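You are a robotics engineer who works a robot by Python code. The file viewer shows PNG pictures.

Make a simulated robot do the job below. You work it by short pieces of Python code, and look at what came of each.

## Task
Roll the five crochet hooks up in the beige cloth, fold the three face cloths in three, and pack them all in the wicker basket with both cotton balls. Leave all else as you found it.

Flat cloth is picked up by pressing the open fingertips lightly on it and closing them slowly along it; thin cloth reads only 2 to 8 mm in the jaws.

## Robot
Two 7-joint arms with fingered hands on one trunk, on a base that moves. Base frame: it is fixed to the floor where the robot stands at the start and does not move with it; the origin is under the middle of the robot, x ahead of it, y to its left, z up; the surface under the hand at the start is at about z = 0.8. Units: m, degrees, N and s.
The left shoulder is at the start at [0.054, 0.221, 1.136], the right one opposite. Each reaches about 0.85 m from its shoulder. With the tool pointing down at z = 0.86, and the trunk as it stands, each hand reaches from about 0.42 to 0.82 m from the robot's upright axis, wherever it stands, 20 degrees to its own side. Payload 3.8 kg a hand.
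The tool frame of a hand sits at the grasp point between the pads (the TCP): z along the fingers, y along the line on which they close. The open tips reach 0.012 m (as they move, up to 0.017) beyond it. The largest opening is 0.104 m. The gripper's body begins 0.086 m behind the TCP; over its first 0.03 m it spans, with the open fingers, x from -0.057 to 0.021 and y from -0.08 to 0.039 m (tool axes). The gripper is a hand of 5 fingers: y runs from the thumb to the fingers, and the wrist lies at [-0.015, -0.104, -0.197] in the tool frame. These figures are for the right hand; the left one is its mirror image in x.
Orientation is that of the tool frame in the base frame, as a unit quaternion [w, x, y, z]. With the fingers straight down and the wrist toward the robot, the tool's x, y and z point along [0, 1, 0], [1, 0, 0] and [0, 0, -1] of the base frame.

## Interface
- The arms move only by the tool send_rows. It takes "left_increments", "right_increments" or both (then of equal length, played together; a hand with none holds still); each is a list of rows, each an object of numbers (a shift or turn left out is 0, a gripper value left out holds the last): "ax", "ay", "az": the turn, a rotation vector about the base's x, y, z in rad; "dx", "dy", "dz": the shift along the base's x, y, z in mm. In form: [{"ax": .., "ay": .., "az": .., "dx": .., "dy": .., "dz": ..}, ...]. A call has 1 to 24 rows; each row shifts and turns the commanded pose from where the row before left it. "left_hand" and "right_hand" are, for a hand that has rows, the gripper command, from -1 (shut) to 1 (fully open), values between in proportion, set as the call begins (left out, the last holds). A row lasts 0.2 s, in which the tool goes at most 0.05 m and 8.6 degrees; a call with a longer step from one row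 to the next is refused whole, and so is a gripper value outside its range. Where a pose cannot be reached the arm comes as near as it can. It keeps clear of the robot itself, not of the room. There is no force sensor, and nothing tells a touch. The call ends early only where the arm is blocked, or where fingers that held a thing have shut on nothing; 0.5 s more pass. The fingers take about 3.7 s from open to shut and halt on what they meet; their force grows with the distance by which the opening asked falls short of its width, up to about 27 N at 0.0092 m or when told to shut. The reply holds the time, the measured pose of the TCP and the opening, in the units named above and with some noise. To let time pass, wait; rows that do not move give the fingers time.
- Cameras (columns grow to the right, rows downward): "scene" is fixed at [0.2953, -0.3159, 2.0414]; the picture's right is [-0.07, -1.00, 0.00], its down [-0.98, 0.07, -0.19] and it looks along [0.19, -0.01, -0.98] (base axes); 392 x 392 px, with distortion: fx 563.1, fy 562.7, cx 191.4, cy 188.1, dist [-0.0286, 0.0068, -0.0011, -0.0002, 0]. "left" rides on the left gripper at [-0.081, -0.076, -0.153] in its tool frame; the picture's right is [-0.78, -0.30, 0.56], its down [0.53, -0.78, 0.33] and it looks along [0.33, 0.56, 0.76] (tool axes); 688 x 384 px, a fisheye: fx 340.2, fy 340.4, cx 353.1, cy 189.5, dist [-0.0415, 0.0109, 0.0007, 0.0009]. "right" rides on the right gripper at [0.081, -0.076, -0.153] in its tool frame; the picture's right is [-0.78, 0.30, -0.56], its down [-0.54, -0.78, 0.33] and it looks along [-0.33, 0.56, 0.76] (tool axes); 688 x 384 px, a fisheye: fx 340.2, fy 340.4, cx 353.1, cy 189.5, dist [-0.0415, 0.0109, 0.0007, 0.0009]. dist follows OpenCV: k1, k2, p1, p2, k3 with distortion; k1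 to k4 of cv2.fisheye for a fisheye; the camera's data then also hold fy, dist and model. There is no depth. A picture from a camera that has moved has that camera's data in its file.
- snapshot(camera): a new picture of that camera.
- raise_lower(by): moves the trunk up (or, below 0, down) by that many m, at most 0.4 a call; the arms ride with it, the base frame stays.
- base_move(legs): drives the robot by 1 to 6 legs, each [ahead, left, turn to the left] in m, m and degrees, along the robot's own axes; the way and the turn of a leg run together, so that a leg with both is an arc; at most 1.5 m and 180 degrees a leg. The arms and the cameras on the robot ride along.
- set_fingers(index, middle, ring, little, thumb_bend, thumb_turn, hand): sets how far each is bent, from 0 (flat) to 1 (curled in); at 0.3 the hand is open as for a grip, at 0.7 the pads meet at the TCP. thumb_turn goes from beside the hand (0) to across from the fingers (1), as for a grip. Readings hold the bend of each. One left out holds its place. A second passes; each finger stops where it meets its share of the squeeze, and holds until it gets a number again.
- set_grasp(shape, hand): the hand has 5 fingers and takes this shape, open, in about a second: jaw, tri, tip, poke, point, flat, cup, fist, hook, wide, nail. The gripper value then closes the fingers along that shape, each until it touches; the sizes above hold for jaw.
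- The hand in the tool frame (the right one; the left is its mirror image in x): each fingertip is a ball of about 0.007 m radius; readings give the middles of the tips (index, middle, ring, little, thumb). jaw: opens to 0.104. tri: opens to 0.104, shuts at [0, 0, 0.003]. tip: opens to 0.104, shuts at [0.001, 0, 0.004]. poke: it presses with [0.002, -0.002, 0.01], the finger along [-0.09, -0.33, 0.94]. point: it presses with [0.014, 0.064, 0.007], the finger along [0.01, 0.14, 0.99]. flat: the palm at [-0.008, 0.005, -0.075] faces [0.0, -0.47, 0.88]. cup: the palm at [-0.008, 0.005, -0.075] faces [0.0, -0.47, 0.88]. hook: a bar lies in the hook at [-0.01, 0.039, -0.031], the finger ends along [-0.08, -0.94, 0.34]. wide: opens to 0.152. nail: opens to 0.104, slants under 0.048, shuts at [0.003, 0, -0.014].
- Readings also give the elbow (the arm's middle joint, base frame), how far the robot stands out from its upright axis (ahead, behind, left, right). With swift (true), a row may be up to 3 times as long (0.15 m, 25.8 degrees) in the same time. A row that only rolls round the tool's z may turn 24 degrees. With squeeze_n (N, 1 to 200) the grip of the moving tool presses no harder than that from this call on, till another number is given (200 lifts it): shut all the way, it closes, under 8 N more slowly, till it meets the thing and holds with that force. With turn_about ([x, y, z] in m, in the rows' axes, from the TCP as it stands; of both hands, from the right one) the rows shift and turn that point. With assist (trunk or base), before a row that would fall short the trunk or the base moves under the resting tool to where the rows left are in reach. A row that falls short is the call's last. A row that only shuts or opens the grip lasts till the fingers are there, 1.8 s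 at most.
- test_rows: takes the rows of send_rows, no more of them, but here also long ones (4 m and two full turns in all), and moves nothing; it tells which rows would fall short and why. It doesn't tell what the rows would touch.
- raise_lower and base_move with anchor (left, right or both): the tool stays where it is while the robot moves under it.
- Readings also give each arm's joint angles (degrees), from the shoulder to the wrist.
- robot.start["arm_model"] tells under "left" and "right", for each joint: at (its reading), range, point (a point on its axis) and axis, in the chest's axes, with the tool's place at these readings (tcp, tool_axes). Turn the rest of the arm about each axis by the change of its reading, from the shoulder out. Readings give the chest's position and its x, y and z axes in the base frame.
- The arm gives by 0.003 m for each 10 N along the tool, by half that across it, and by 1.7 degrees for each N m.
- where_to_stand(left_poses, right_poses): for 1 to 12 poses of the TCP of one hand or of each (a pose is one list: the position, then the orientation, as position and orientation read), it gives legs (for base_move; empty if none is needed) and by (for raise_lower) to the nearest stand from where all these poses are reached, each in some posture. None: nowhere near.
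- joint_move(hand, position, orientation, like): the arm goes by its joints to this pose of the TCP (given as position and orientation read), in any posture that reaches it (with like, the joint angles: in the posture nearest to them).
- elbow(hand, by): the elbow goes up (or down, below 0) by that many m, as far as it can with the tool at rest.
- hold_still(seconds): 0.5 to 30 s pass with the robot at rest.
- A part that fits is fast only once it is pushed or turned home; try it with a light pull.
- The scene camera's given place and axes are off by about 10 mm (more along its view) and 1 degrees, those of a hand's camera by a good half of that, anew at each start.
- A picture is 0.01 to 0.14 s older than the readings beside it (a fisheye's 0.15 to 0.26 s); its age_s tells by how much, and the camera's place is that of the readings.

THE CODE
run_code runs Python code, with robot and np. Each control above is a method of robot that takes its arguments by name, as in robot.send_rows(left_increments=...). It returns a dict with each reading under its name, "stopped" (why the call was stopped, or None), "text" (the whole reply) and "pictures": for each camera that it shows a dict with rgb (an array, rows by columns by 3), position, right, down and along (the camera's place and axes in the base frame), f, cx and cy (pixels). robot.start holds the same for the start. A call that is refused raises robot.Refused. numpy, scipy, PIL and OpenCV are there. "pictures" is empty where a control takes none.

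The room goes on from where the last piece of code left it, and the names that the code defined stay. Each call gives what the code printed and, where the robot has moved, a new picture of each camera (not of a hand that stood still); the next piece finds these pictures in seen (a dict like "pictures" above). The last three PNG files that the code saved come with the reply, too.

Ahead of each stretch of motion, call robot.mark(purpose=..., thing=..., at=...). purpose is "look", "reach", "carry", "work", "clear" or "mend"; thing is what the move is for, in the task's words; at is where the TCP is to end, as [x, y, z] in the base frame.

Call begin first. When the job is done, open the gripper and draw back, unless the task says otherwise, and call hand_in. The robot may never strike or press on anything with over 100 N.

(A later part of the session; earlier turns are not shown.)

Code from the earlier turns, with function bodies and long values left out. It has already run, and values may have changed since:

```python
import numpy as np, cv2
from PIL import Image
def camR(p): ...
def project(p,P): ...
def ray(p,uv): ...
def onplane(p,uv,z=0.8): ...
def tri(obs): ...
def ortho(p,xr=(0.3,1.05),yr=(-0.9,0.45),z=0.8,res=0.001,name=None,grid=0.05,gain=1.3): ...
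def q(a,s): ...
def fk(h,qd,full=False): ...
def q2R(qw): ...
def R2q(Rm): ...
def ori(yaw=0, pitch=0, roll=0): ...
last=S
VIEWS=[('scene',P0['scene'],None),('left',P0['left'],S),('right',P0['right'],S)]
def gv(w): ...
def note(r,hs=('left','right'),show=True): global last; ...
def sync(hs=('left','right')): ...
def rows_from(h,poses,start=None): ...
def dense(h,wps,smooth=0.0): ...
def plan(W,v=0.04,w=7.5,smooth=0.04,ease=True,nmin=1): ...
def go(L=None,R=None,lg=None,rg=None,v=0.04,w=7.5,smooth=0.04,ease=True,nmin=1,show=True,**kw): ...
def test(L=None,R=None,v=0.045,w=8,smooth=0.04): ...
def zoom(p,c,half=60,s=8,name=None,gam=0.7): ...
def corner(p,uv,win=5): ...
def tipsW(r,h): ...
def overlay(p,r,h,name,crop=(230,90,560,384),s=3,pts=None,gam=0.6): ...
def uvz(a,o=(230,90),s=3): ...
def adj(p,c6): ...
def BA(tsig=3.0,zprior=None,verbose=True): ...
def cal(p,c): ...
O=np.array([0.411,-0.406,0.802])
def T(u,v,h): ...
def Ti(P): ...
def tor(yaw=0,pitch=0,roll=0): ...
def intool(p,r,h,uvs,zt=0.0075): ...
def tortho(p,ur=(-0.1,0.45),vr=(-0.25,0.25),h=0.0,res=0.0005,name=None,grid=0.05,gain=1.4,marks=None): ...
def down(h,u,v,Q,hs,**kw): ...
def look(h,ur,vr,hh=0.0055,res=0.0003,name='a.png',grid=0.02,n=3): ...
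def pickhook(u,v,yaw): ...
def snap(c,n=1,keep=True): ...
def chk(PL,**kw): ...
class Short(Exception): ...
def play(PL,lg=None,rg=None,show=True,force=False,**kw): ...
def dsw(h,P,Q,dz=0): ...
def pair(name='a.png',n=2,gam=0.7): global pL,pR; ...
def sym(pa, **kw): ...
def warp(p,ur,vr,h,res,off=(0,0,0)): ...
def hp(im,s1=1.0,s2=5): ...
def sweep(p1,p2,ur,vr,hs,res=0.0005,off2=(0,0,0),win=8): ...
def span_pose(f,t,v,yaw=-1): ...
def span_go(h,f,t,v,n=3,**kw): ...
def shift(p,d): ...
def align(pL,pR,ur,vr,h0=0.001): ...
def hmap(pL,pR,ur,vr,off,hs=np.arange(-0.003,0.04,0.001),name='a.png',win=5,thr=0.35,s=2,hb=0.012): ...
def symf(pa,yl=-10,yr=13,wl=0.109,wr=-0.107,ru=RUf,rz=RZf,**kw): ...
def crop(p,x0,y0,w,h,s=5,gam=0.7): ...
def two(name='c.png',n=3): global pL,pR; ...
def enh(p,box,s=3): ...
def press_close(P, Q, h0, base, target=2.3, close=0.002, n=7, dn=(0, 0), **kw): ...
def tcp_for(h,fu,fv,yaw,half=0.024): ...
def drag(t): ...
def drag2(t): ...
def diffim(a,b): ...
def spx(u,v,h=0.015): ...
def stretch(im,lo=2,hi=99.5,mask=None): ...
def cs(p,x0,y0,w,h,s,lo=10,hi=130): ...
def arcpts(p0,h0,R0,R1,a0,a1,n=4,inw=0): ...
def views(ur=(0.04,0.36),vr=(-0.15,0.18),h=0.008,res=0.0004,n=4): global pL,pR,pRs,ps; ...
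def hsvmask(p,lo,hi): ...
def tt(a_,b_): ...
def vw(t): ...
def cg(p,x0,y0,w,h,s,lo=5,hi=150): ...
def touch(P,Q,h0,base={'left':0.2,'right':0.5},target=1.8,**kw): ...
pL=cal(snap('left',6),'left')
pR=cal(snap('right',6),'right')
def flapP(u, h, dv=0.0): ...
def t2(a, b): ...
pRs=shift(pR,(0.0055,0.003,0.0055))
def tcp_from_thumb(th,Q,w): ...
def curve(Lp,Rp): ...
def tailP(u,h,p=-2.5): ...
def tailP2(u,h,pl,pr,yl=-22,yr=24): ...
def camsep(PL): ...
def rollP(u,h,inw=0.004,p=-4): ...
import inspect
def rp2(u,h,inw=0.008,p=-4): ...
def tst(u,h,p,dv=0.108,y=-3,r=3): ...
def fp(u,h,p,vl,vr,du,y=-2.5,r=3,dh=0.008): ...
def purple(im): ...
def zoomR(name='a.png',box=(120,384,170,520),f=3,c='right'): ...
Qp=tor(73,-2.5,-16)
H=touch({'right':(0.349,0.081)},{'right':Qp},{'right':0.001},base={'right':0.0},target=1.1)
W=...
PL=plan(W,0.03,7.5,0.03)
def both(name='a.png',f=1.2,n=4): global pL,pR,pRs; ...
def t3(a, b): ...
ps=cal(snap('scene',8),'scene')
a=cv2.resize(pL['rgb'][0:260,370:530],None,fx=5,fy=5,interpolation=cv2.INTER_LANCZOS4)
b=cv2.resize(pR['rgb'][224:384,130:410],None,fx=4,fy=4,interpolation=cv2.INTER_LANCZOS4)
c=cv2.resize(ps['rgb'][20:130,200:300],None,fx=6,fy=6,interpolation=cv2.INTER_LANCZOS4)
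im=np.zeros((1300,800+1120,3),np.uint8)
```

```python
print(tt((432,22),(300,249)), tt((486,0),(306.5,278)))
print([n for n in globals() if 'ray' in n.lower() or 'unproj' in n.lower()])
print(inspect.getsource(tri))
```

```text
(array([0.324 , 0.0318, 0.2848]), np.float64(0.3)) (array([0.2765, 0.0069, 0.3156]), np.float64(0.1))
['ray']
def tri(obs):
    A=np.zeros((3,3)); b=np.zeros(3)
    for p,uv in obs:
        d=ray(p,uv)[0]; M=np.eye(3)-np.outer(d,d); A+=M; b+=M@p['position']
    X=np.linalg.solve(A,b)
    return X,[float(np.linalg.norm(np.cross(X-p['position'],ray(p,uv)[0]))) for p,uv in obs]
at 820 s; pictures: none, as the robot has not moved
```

```python
def along(p,uv,ds):
    d=ray(p,uv)[0]; return [np.round(Ti(np.array(p['position'])+d*s),3) for s in ds]
top=np.array([0.324,0.0318,0.2848])
for X in along(pL,(370+185/5,765/5),np.arange(0.36,0.48,0.015)): print(X,round(np.linalg.norm(X-top),3))
for X in along(pL,(370+540/5,1203/5),np.arange(0.38,0.50,0.03)): print('C',X)
for q in [(-15,-15,-50),(0,-10,-50),(15,-10,-45),(25,-5,-45)]:
    Q=tor(*q); W={'left':[(T(0.30,0.12,0.16),Q),(T(0.335,0.03,0.12),Q)]}
    print(q,chk(plan(W,0.04,8,0.02)), 'y',np.round(Ti(O+Q[:,1]),2),'z',np.round(Ti(O+Q[:,2]),2))
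```

```text
[0.311 0.07  0.149] 0.142
[0.32  0.061 0.143] 0.145
[0.33  0.052 0.136] 0.15
[0.34  0.042 0.129] 0.157
[0.349 0.033 0.122] 0.165
[0.359 0.024 0.115] 0.174
[0.369 0.015 0.108] 0.183
[0.378 0.006 0.101] 0.193
C [0.221 0.034 0.072]
C [0.232 0.014 0.053]
C [ 0.243 -0.006  0.034]
C [ 0.255 -0.026  0.015]
(-15, -15, -50) True y [ 0.93 -0.25  0.26] z [-0.04 -0.78 -0.62]
(0, -10, -50) True y [0.98 0.   0.17] z [ 0.11 -0.77 -0.63]
(15, -10, -45) True y [0.95 0.25 0.17] z [ 0.3  -0.65 -0.7 ]
(25, -5, -45) True y [0.9  0.42 0.09] z [ 0.35 -0.61 -0.7 ]
at 821 s; pictures: scene
```

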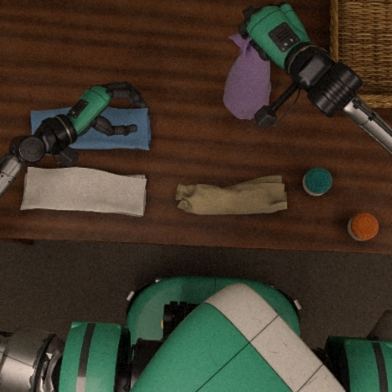

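```python
pL0=pL
QD=tor(0,-10,-50)
robot.mark(purpose='reach',thing='purple face cloth, corner',at=T(0.35,0.025,0.125).tolist())
go(L=[(T(0.335,0.125,0.15),QD)],lg=gv(0.04),v=0.035)
both('a.png',n=6)
```

```text
left t 823.1 p [ 0.7603 -0.3279  0.9519] err mm [ 0.6 -0.9 -0.1] rot [-0.  -0.  -0.4] w 0.04 q [101.6, 49.6, -108.6, 84.8, 137.4, -10.6, 8.7]
at 823 s; pictures: scene, left, a.png
```

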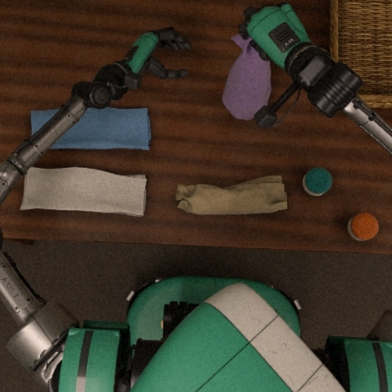

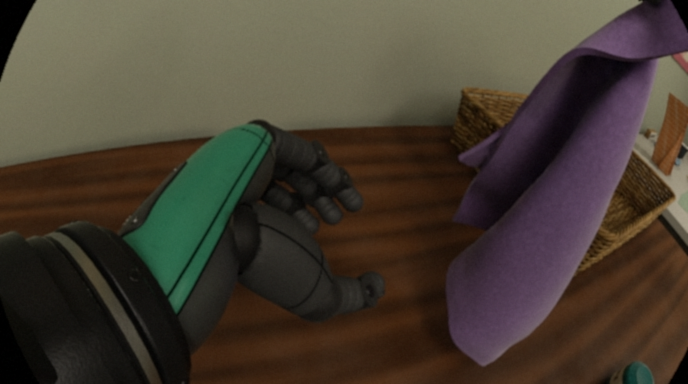

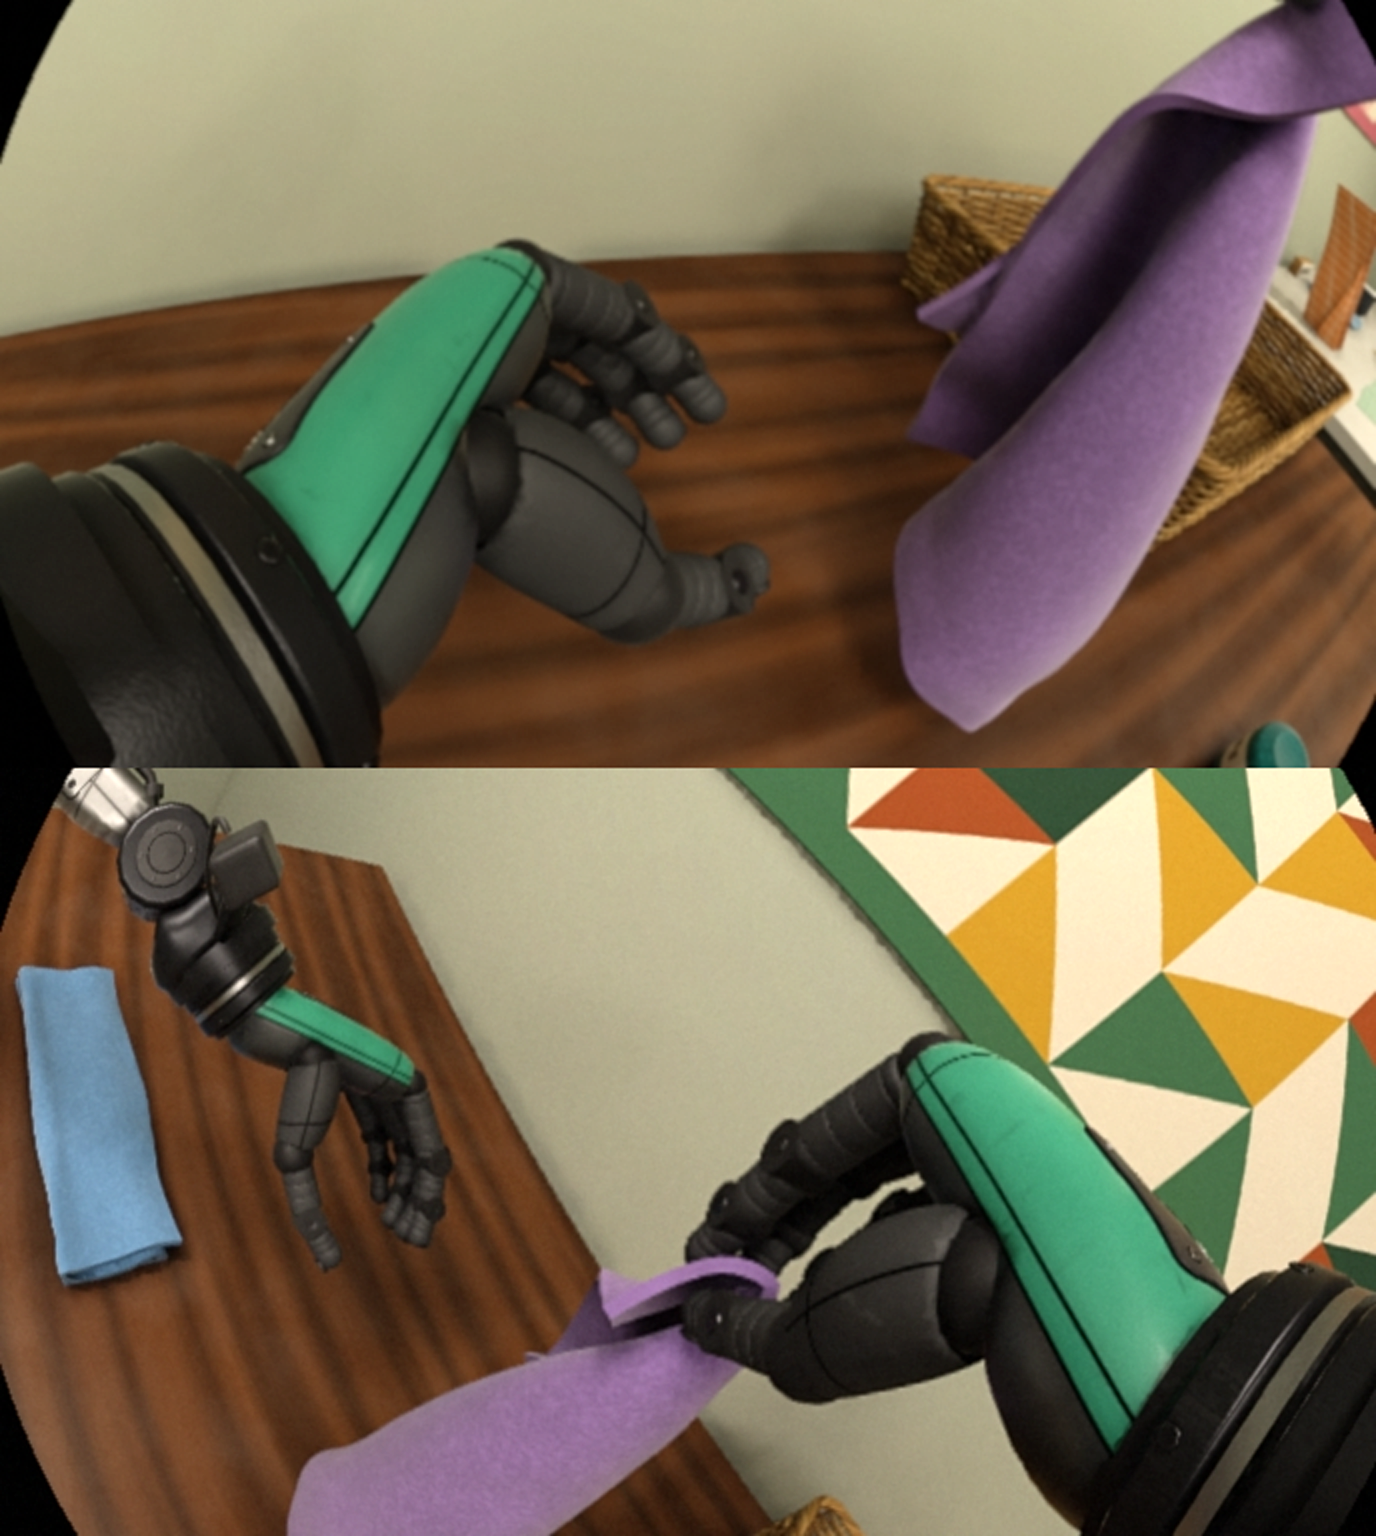

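```python
def tv(*obs):
    X,e=tri(list(obs)); return np.round(Ti(X),4),np.round(np.array(e)*1000,1)
print('D',tv((pL0,(407,153)),(pL,(454,219))))
print('B',tv((pL0,(395,105)),(pL,(459,158))))
print('C',tv((pL0,(478,240.5)),(pL,(486,365.5))))
print(np.round(Ti(np.array(pL['position'])),3))
for X in along(pL,(454,219),np.arange(0.24,0.34,0.02)): print(X)
a=cv2.resize(pL['rgb'][100:280,420:600],None,fx=6,fy=6,interpolation=cv2.INTER_LANCZOS4)
Image.fromarray(np.clip(a*2.2,0,255).astype(np.uint8)).save('a.png')
```

```text
D (array([0.3745, 0.0062, 0.1048]), array([2.8, 2.8]))
B (array([0.3645, 0.0421, 0.1825]), array([1.3, 1.3]))
C (array([ 0.2509, -0.0105,  0.0236]), array([5.5, 5.5]))
[0.223 0.194 0.297]
[0.34  0.046 0.149]
[0.35  0.034 0.136]
[0.36  0.022 0.124]
[0.369 0.009 0.111]
[ 0.379 -0.003  0.099]
[ 0.389 -0.015  0.087]
at 823 s; pictures: a.png
```

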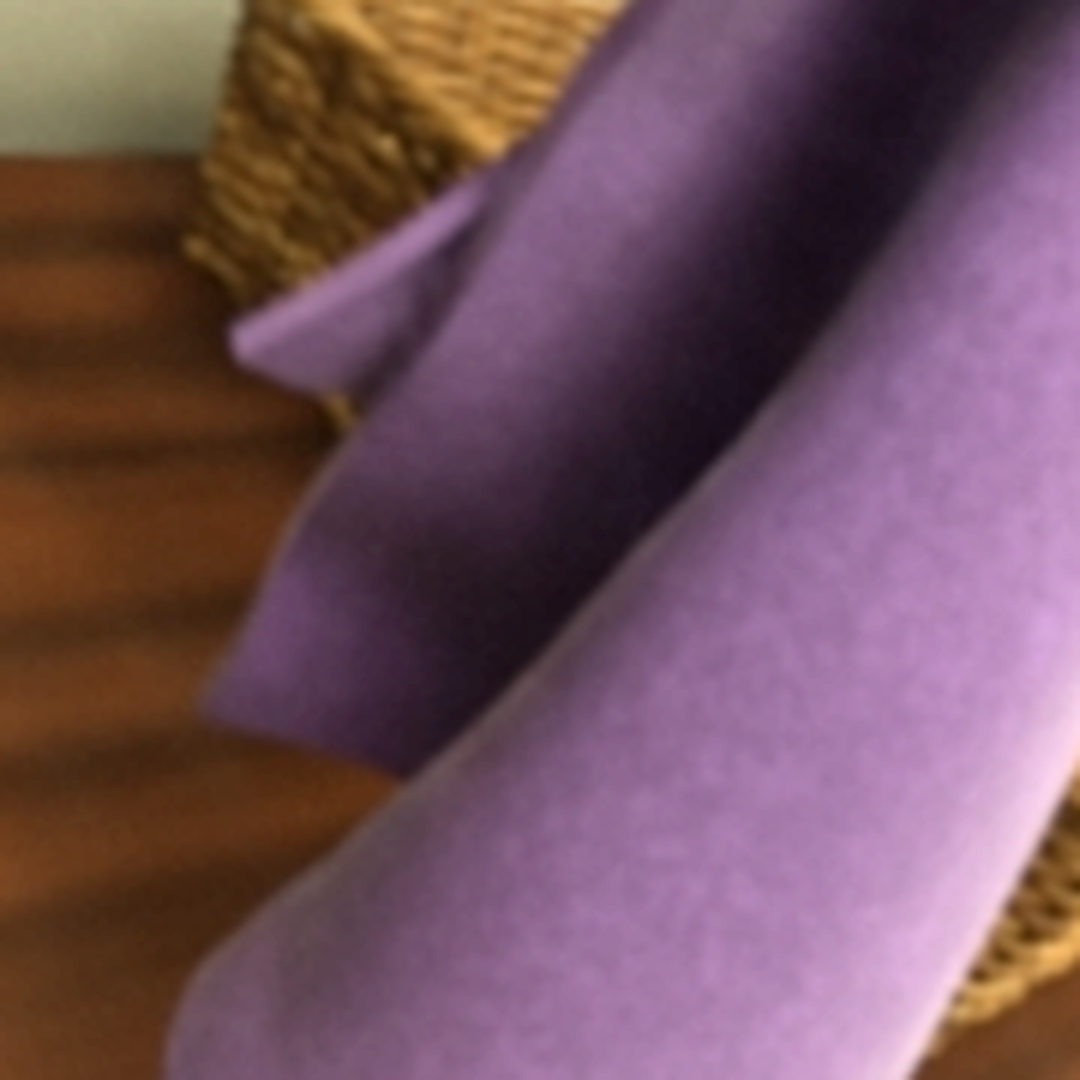

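```python
def ldir(*obs):
    ns=[np.cross(ray(p,a)[0],ray(p,b)[0]) for p,a,b in obs]; d=np.cross(ns[0],ns[1]); d/=np.linalg.norm(d)
    return np.round(Ti(O+d),2), np.round(np.degrees(np.arccos(abs(ns[0]@ns[1])/np.linalg.norm(ns[0])/np.linalg.norm(ns[1]))),1)
print('B lower',ldir((pL0,(396,107.5),(411,109.5)),(pL,(459.5,160),(478,166))))
print('B upper',ldir((pL0,(394.5,103),(413,80)),(pL,(458.5,155),(500,129.5))))
print('D lower',ldir((pL0,(407,153.5),(424,153.5)),(pL,(454,219.5),(487,229.5))))
print('D upper',ldir((pL0,(406.5,153),(411,110)),(pL,(453.5,218),(479,170))))
ps=cal(snap('scene',12),'scene')
c=cv2.resize(ps['rgb'][10:130,200:300],None,fx=9,fy=9,interpolation=cv2.INTER_LANCZOS4)
c=np.clip(c*2.0,0,255).astype(np.uint8)
for nm,X in dict(B=(0.3645,0.042,0.1825),D=(0.372,0.006,0.107),C=(0.251,-0.01,0.024),top=(0.324,0.032,0.285),A=(0.2765,0.007,0.3156)).items():
    q=project(ps,T(*X)[None])[0]; q=(int((q[0]-200+.5)*9),int((q[1]-10+.5)*9)); cv2.circle(c,q,5,(255,255,0),1); cv2.putText(c,nm,(q[0]+6,q[1]),0,0.6,(255,255,0),1)
Image.fromarray(c).save('c.png')
```

```text
B lower (array([0.1 , 0.96, 0.26]), np.float64(12.4))
B upper (array([ 0.32,  0.48, -0.82]), np.float64(10.5))
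D lower (array([ 0.62,  0.79, -0.05]), np.float64(11.9))
D upper (array([-0.01,  0.05, -1.  ]), np.float64(8.4))
at 823 s; pictures: c.png
```

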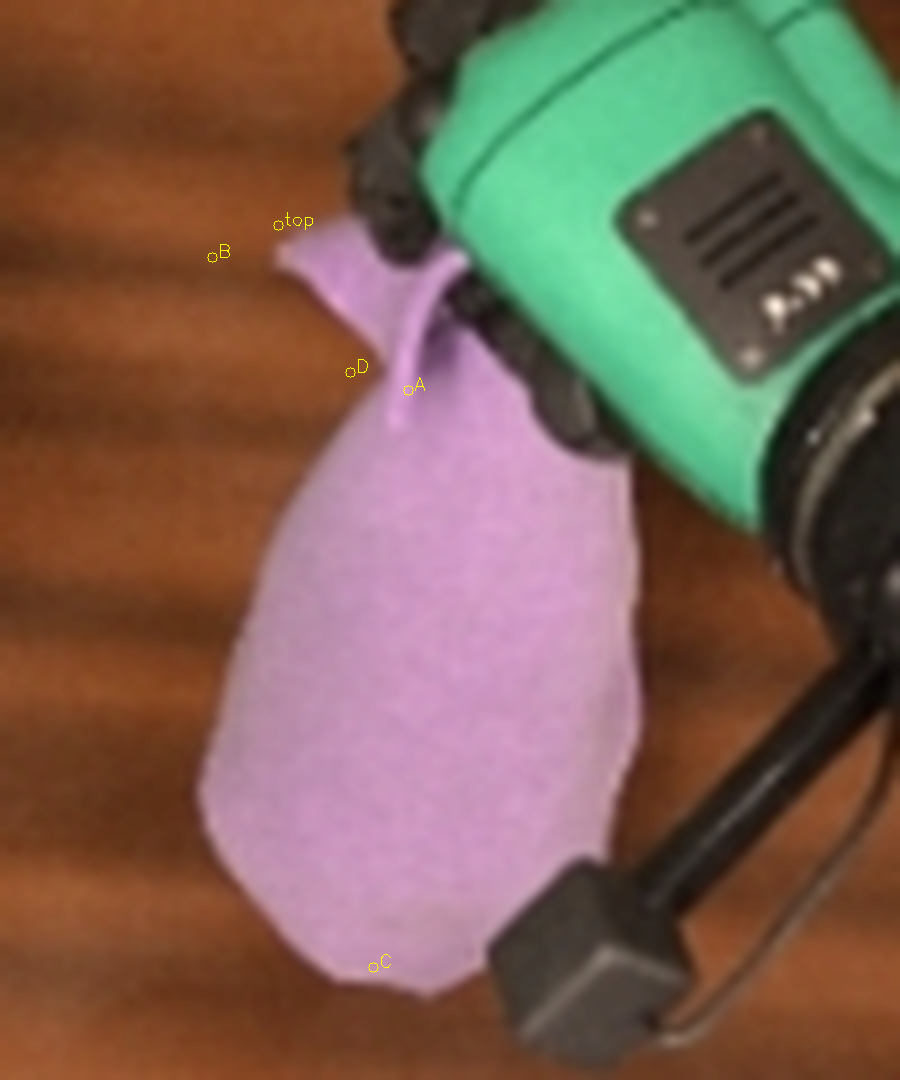

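```python
both('b.png',n=8)
a=cv2.resize(pL['rgb'][100:280,420:600],None,fx=5,fy=5,interpolation=cv2.INTER_LANCZOS4)
b=cv2.resize(pR['rgb'][230:330,240:340],None,fx=9,fy=9,interpolation=cv2.INTER_LANCZOS4)
Image.fromarray(np.clip(np.hstack([a,b])*2.2,0,255).astype(np.uint8)).save('a.png')
Image.fromarray(np.zeros((8,8,3),np.uint8)).save('b.png')
```

```text
at 823 s; pictures: a.png, b.png
```

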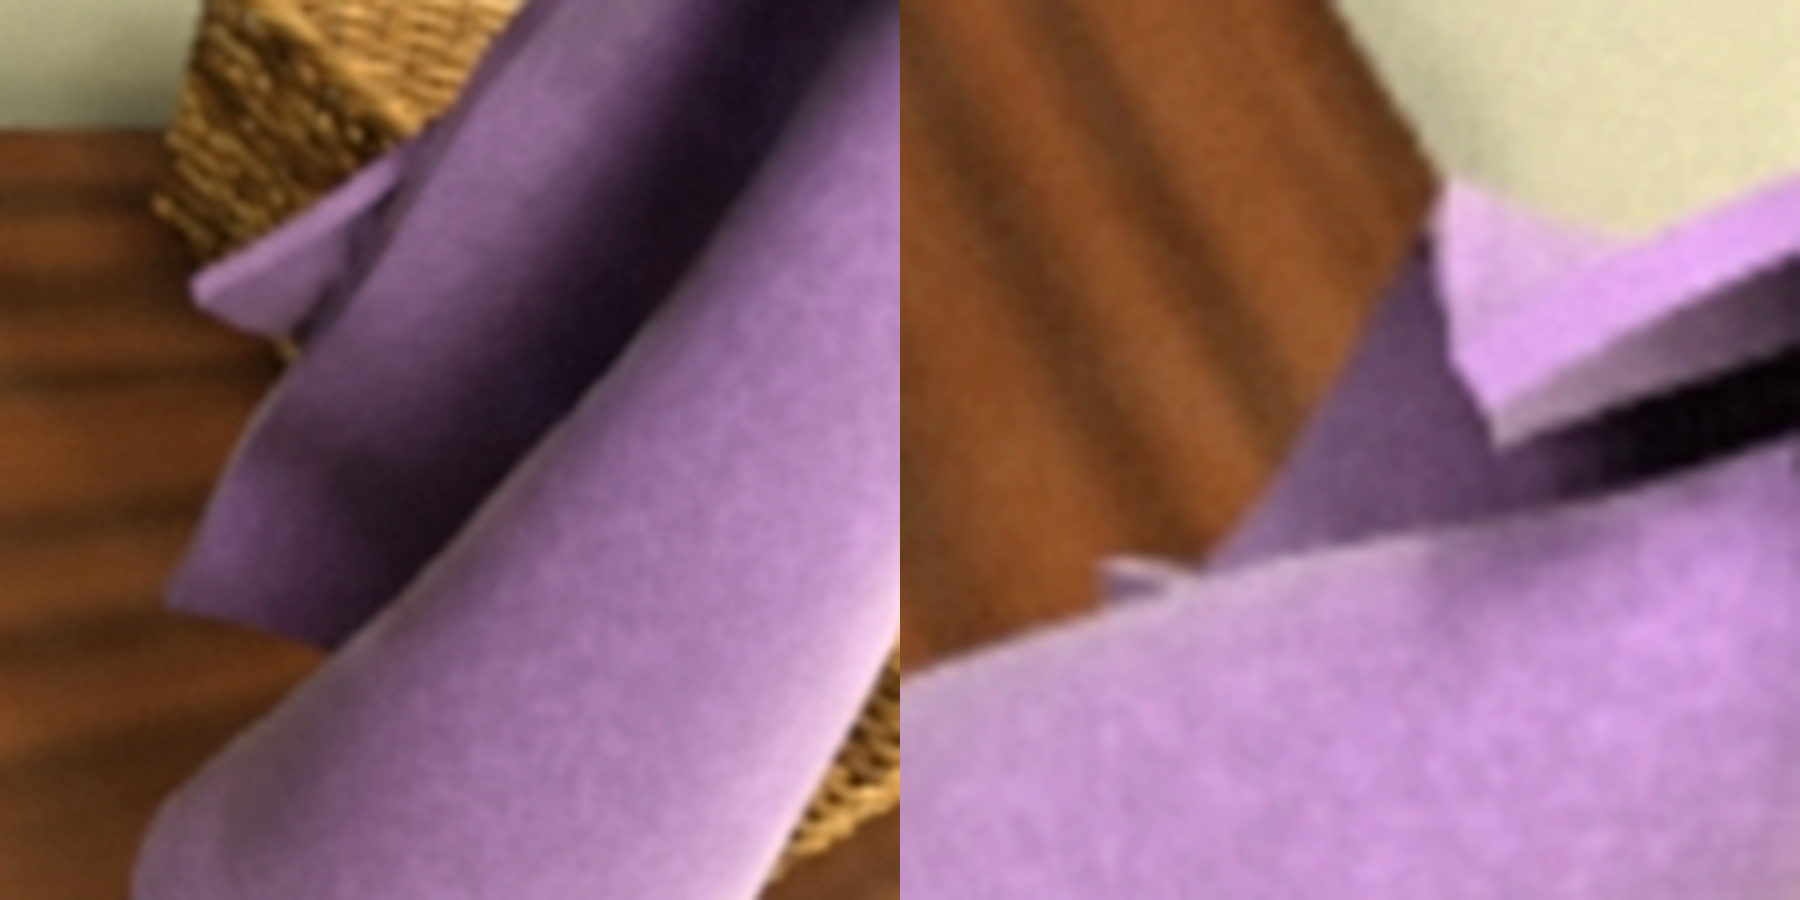

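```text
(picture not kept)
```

```python
print('B',tt((420+195/5-.5,100+287/5-.5),(240+(1100-900)/9-.5,230+565/9-.5)))
print('D?',tt((420+167/5-.5,100+603/5-.5),(240+(1100-900)/9-.5,230+565/9-.5)))
print('top',tt((1140/2,100/2),(240+(1450-900)/9-.5,230+185/9-.5)))
# the scene camera's tip with each hand camera
s_tip=(200+278/9-.5,10+255/9-.5)
print('scene tip with left B',tv((ps,s_tip),(pL,(458.5,157))))
print('scene tip with left top',tv((ps,s_tip),(pL,(570,50))))
print('scene tip with right tip',tv((ps,s_tip),(pRs,(261.7,292.3))))
print('scene tip with right top',tv((ps,s_tip),(pRs,(300.6,250))))
print('A',tv((ps,(200+398/9-.5,10+428/9-.5)),(pRs,(306,279))))
print('C',tv((ps,(200+428/9-.5,10+995/9-.5)),(pL,(486,365.5))))
```

```text
B (array([0.3716, 0.0317, 0.1749]), np.float64(2.6))
D? (array([0.3641, 0.0343, 0.1493]), np.float64(20.0))
top (array([0.3252, 0.0305, 0.2836]), np.float64(0.2))
scene tip with left B (array([0.3727, 0.0285, 0.1741]), array([3.2, 3.2]))
scene tip with left top (array([0.321 , 0.0329, 0.2833]), array([2.5, 2.5]))
scene tip with right tip (array([0.3675, 0.029 , 0.1768]), array([2., 2.]))
scene tip with right top (array([0.3165, 0.0304, 0.2895]), array([1.8, 1.8]))
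A (array([0.2663, 0.0071, 0.3229]), array([2.2, 2.2]))
C (array([ 0.2557, -0.0268, -0.0076]), array([1.4, 1.4]))
at 823 s; pictures: none, as the robot has not moved
```

```python
pL1=pL
QD=tor(-18,-10,-60)
Dt=T(0.356,0.004,0.124)
print(chk(plan({'left':[(Dt-QD[:,2]*0.06,QD),(Dt+T(0.01,-0.01,0)-O,QD)]},0.03,7,0.02)))
go(L=[(Dt-QD[:,2]*0.06,QD)],v=0.025)
pL=cal(snap('left',8),'left')
a=cv2.resize(pL['rgb'][120:330,320:580],None,fx=5,fy=5,interpolation=cv2.INTER_LANCZOS4)
Image.fromarray(np.clip(a*2.2,0,255).astype(np.uint8)).save('a.png')
print(np.round(Ti(np.array(pL['position'])),3))
```

```text
True
left t 824.8 p [ 0.7821 -0.4016  0.9563] err mm [-0.1 -0.9  0.8] rot [-0.1  0.1 -0. ] w 0.04 q [80.0, 24.9, -70.8, 44.7, 141.6, -47.4, -17.3]
[0.292 0.181 0.287]
at 825 s; pictures: scene, left, a.png
```

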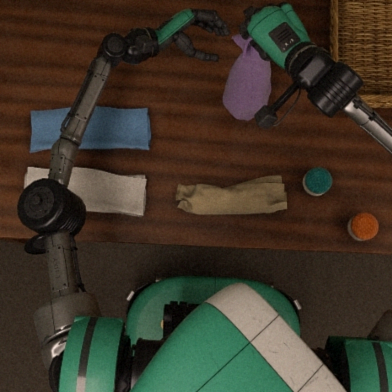

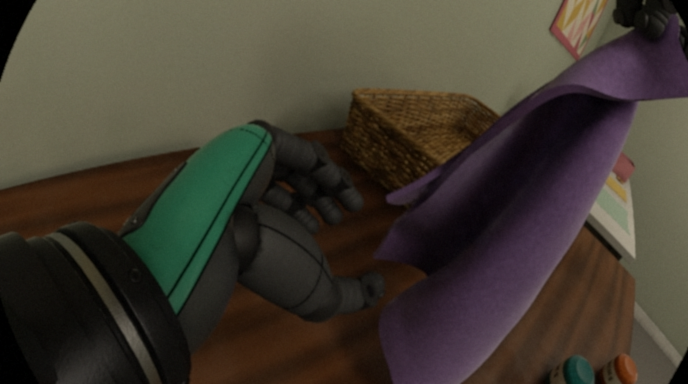

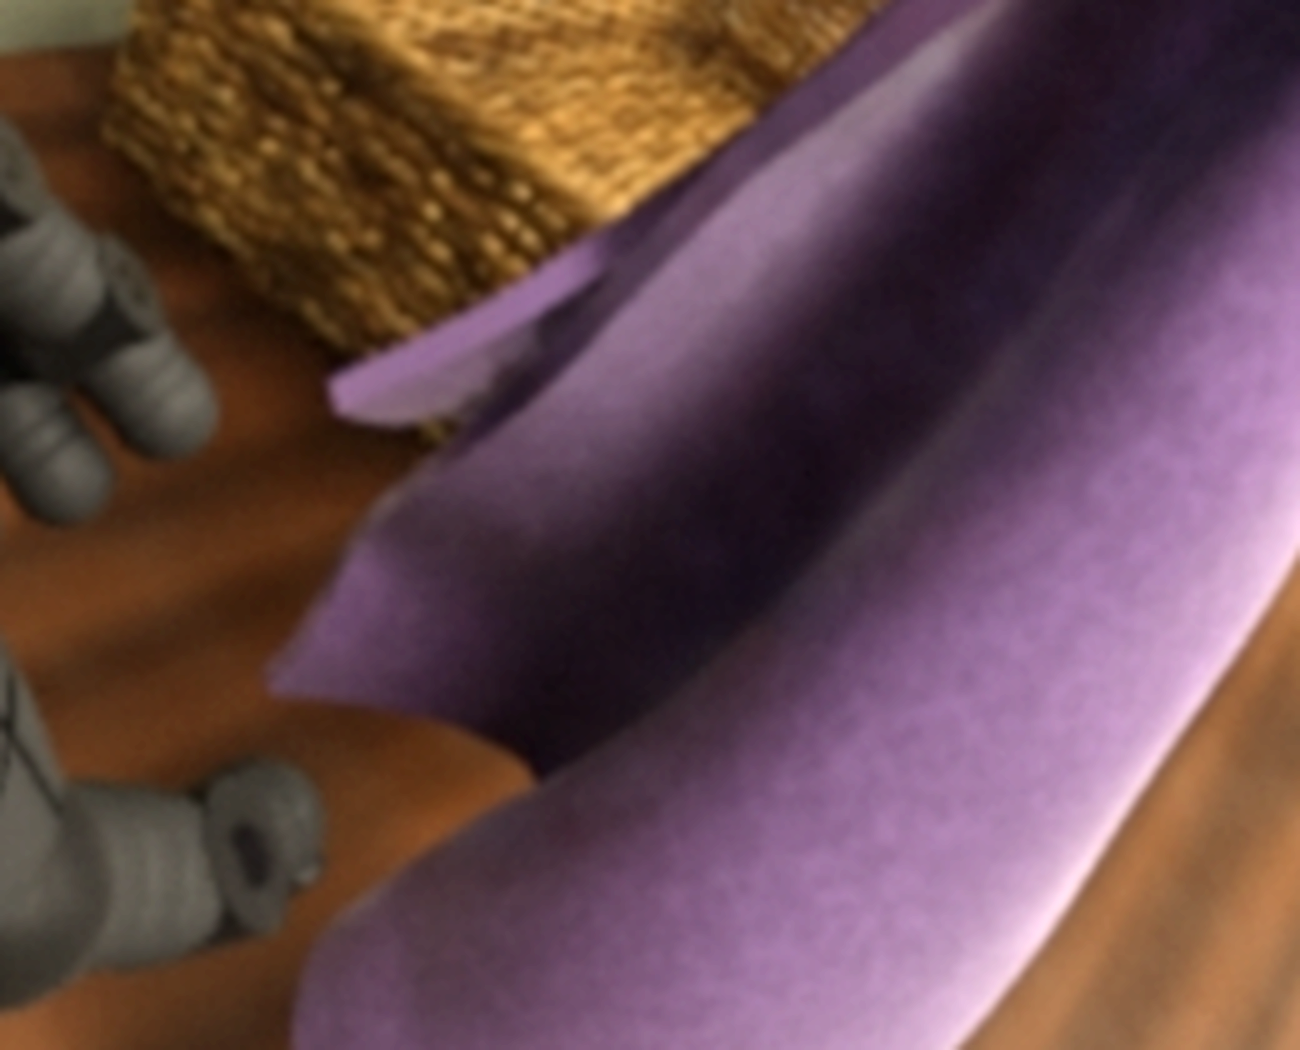

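```python
z=lambda x,y:(320+x/5-.5,120+y/5-.5)
z1=lambda x,y:(420+x/5-.5,100+y/5-.5)
print('D',tv((pL1,z1(167,603)),(pL,z(268,688))))
print('B',tv((pL1,z1(195,287)),(pL,z(332,392))))
print('bump',tv((pL1,z1(245,440)),(pL,z(372,520))))
print('D lower',ldir((pL1,z1(167,605),z1(300,640)),(pL,z(268,692),z(400,706))))
print('D upper',ldir((pL1,z1(167,600),z1(235,465)),(pL,z(268,682),z(355,545))))
print([np.round(Ti(x),3) for x in tipsW(last,'left')])
```

```text
D (array([ 0.3777, -0.0013,  0.0996]), array([0.6, 0.6]))
B (array([0.3751, 0.0301, 0.1752]), array([0.1, 0.1]))
bump (array([0.3746, 0.0036, 0.1431]), array([0.8, 0.8]))
D lower (array([ 0.57,  0.82, -0.05]), np.float64(7.6))
D upper (array([ 0.07, -0.09, -0.99]), np.float64(15.0))
[array([0.39 , 0.039, 0.163]), array([0.395, 0.048, 0.148]), array([0.401, 0.057, 0.136]), array([0.409, 0.074, 0.13 ]), array([0.34 , 0.06 , 0.148])]
at 825 s; pictures: none, as the robot has not moved
```

```python
QD=tor(-20,-10,-62)
Dt=T(0.3686,-0.014,0.117)-QD[:,2]*0.003
robot.mark(purpose='reach',thing='purple face cloth, corner',at=Dt.tolist())
go(L=[(Dt-QD[:,2]*0.04,QD),(Dt,QD)],v=0.015,smooth=0.015)
zoomR('b.png',(120,330,250,520),4,'left')
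```

```text
left t 826.4 p [ 0.7753 -0.4676  0.9213] err mm [-0.1 -0.8  0.9] rot [-0.1  0.  -0.3] w 0.04 q [78.1, 8.8, -63.6, 25.7, 138.3, -52.1, -25.0]
at 827 s; pictures: scene, left, b.png
```

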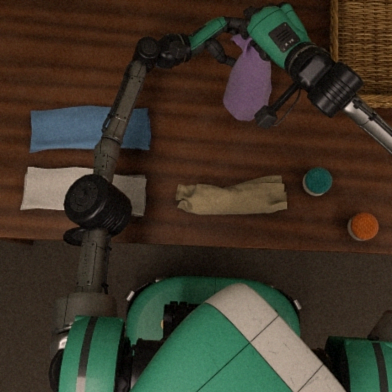

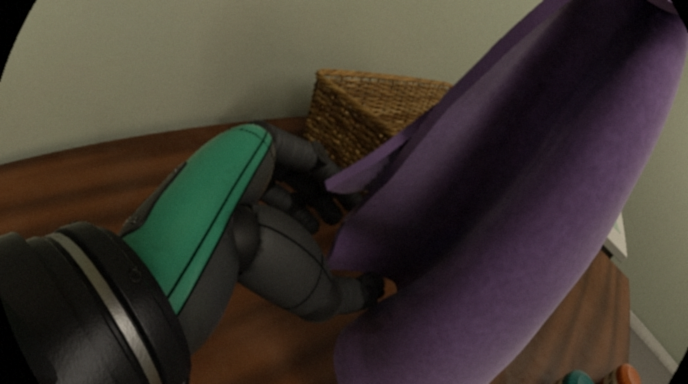

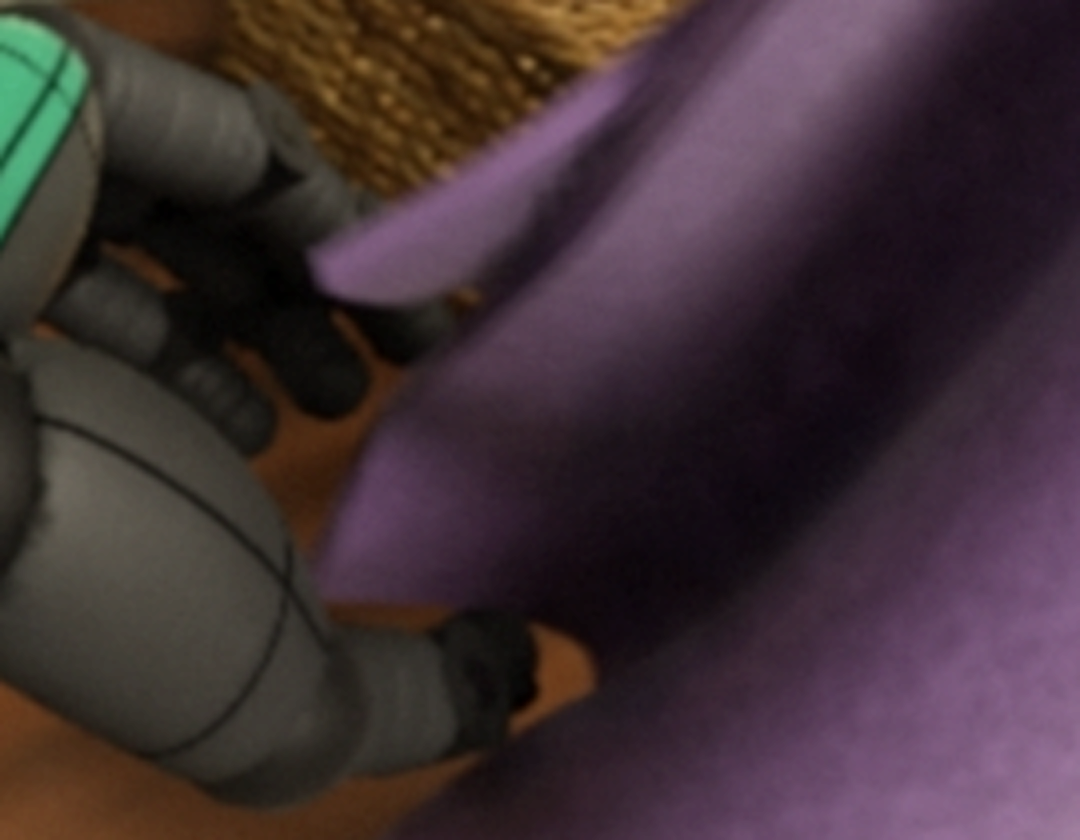

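```python
pL2=pL; pL=cal(VIEWS[-1][1],'left')
X,e=tv((pL1,z1(167,603)),(pL2,z(268,688)),(pL,(329,269.5))); print(X,e,'tool',np.round(QD.T@(T(*X)-Dt),4))
play({'left':[(Dt,QD)]*8},lg=gv(0.002))
print(last['left_fingertips'])
zoomR('b.png',(120,330,250,520),4,'left')
```

```text
[0.3688 0.009  0.1103] [1.1 3.8 4.6] tool [ 0.0148 -0.0087 -0.0137]
left t 831.0 p [ 0.7757 -0.4674  0.9208] err mm [ 0.3 -0.6  0.4] rot [-0.1  0.1 -0.2] w 0.0 q [78.1, 8.6, -63.6, 25.3, 138.3, -52.2, -25.3]
[[-0.0066, 0.0052, 0.0051], [0.0111, 0.0015, 0.0036], [0.0285, 0.0006, 0.0003], [0.0433, 0.0018, -0.013], [0.0001, -0.0053, 0.0026]]
at 831 s; pictures: scene, left, b.png
```

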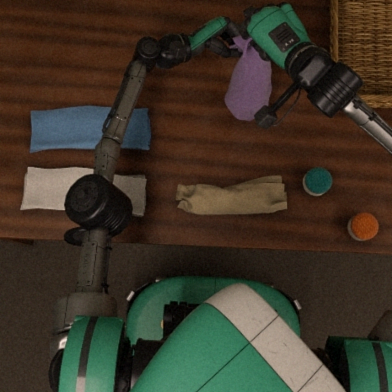

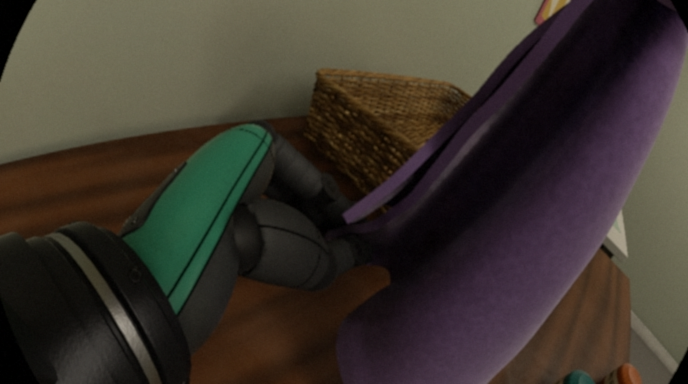

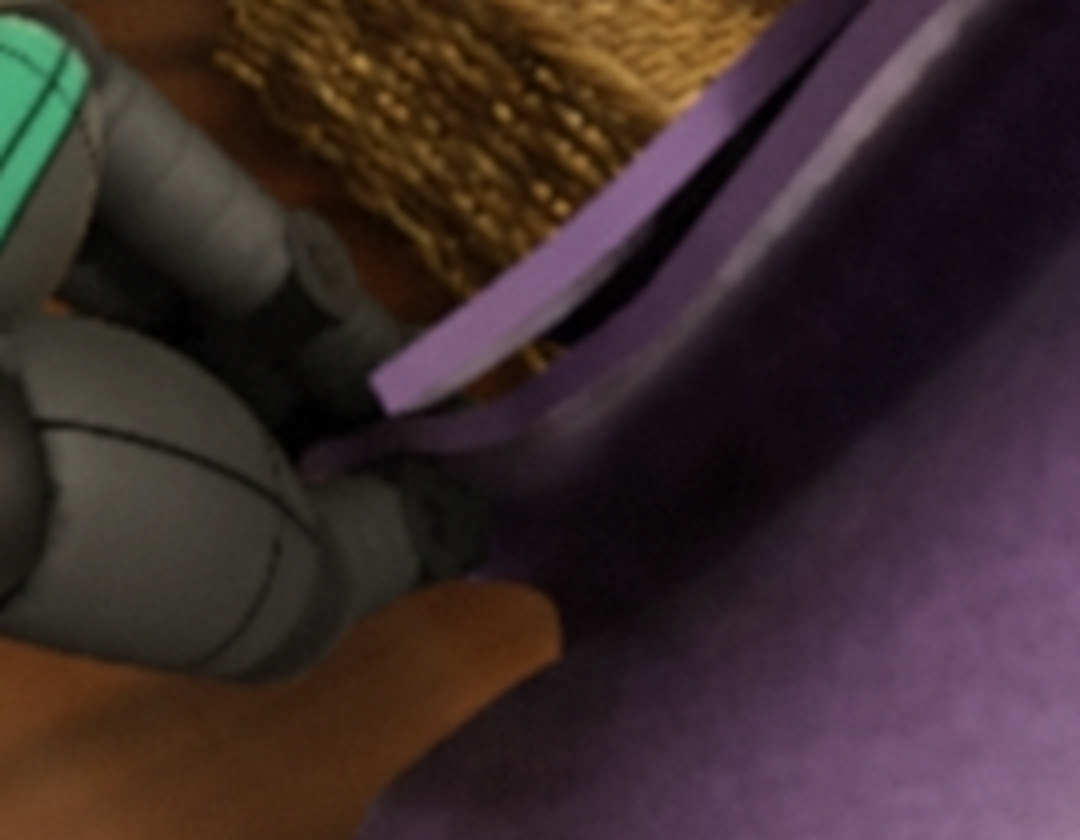

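```python
QL2=tor(-10,-18,-38); QR2=tor(25,-25,12)
W={'left':[(T(0.36,0.035,0.135),tor(-19,-10,-60)),(T(0.345,0.10,0.21),tor(-15,-14,-50)),(T(0.325,0.125,0.33),QL2)],
   'right':[(T(0.302,-0.02,0.33),tor(38,-25,-3)),(T(0.308,-0.06,0.325),tor(32,-25,4)),(T(0.315,-0.095,0.315),QR2)]}
PL=plan(W,0.025,7.5,0.03); print(len(PL['left']),chk(PL),camsep(PL).min(),np.round([np.linalg.norm(a[0]-b[0]-[0.005,0.003,0.007]) for a,b in zip(PL['left'],PL['right'])],3))
robot.mark(purpose='work',thing='purple face cloth',at=T(0.325,0.125,0.33).tolist())
try: play(PL)
except Short: pass
both('a.png',n=4); print(last['left_fingertips'],last['right_fingertips'])
```

```text
12 True 0.281 [0.223 0.215 0.207 0.199 0.196 0.196 0.196 0.194 0.196 0.202 0.211 0.217]
left t 833.9 p [ 0.7505 -0.3256  1.1318] err mm [ 0.7  0.1 -0.2] rot [ 0.2 -0.1 -0.1] w 0.0 q [106.9, 51.2, -84.8, 86.2, 105.1, -37.1, 28.3]
right t 833.9 p [ 0.7109 -0.5426  1.1171] err mm [ 0.5 -0.3  0.1] rot [ 0.2 -0.2 -0. ] w 0.0 q [89.2, 47.9, -59.8, 94.3, 75.6, -50.8, 21.8]
[[-0.0066, 0.0052, 0.0051], [0.0111, 0.0015, 0.0036], [0.0285, 0.0006, 0.0003], [0.0433, 0.0018, -0.013], [-0.0002, -0.005, 0.0023]] [[0.0064, 0.0044, 0.0041], [-0.0111, 0.0059, 0.0042], [-0.0281, 0.0001, 0.0006], [-0.042, 0.0012, -0.0123], [-0.0006, -0.0119, 0.0026]]
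at 834 s; pictures: scene, right, left, a.png
```

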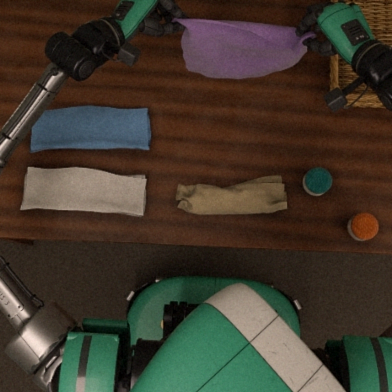

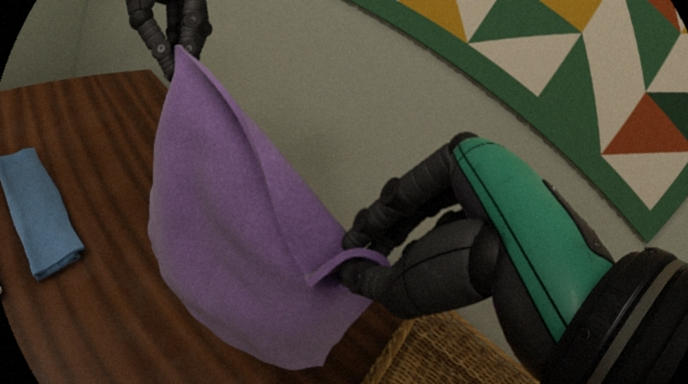

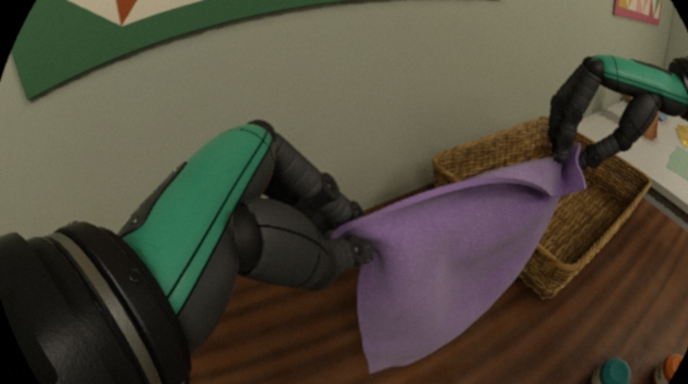

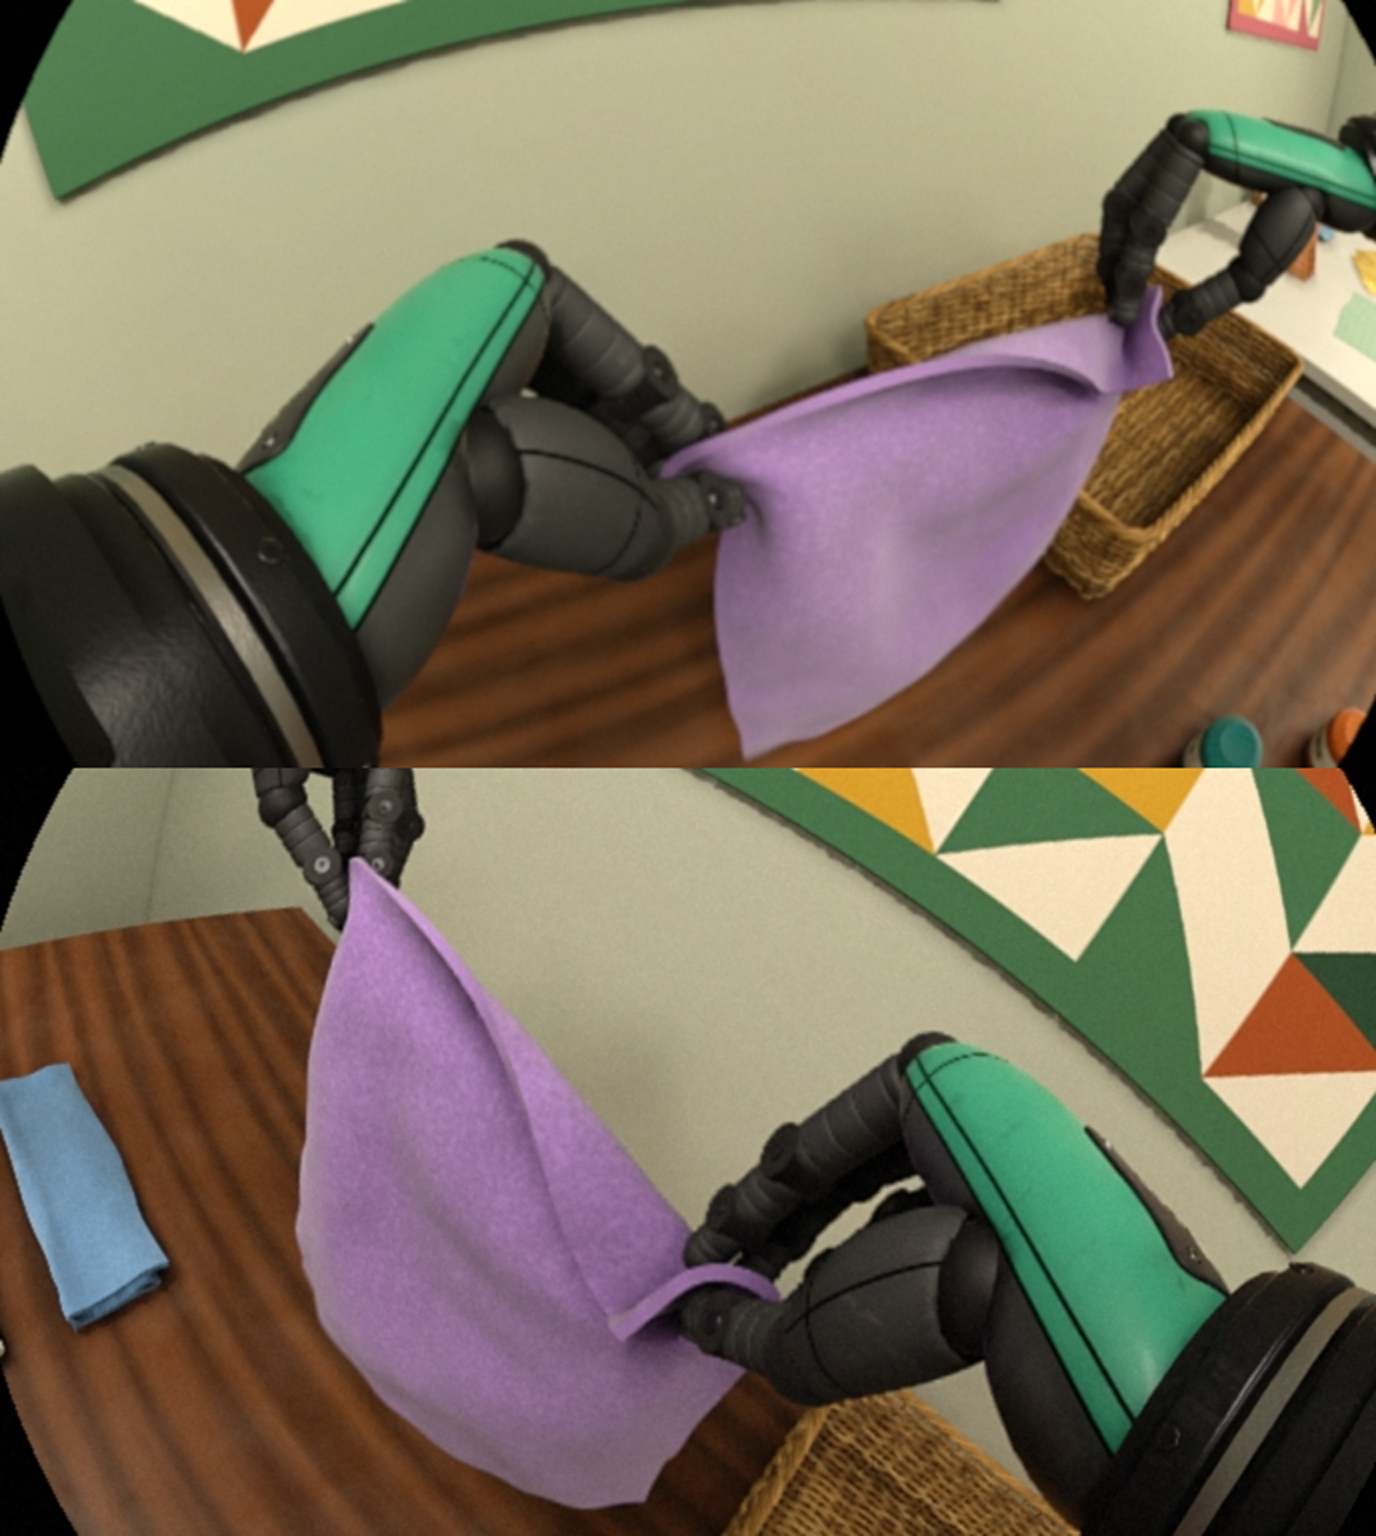

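```python
both('a.png',n=4)
ps=cal(snap('scene',6),'scene')
c=cv2.resize(ps['rgb'][0:110,160:340],None,fx=7,fy=7,interpolation=cv2.INTER_LANCZOS4)
Image.fromarray(np.clip(c*2.0,0,255).astype(np.uint8)).save('c.png')
print('C',t3((745,758),(298,1230)),t3((745,758),(320,1315)))
print('A',t3((1170,377),(622,1340)))
print('D',t3((663,472),(355,858)))
for X in along(pRs,(322.5,366),np.arange(0.30,0.46,0.03)): print('B ray',X,np.round(project(pL,T(*X)[None])[0]*2), np.round((project(ps,T(*X)[None])[0]-[160,0])*7))
```

```text
C (array([0.3257, 0.119 , 0.1166]), np.float64(6.0)) (array([0.3483, 0.1059, 0.0314]), np.float64(0.4))
A (array([ 0.285 , -0.0861,  0.3099]), np.float64(0.5))
D (array([0.3312, 0.1361, 0.3387]), np.float64(2.9))
B ray [ 0.331 -0.127  0.191] [1080.  472.] [1036.  390.]
B ray [ 0.348 -0.129  0.166] [1052.  484.] [1027.  370.]
B ray [ 0.364 -0.131  0.141] [1028.  495.] [1018.  354.]
B ray [ 0.38  -0.133  0.116] [1006.  505.] [1009.  339.]
B ray [ 0.397 -0.134  0.091] [985. 513.] [998. 322.]
B ray [ 0.413 -0.136  0.066] [966. 521.] [990. 308.]
at 836 s; pictures: a.png, c.png
```

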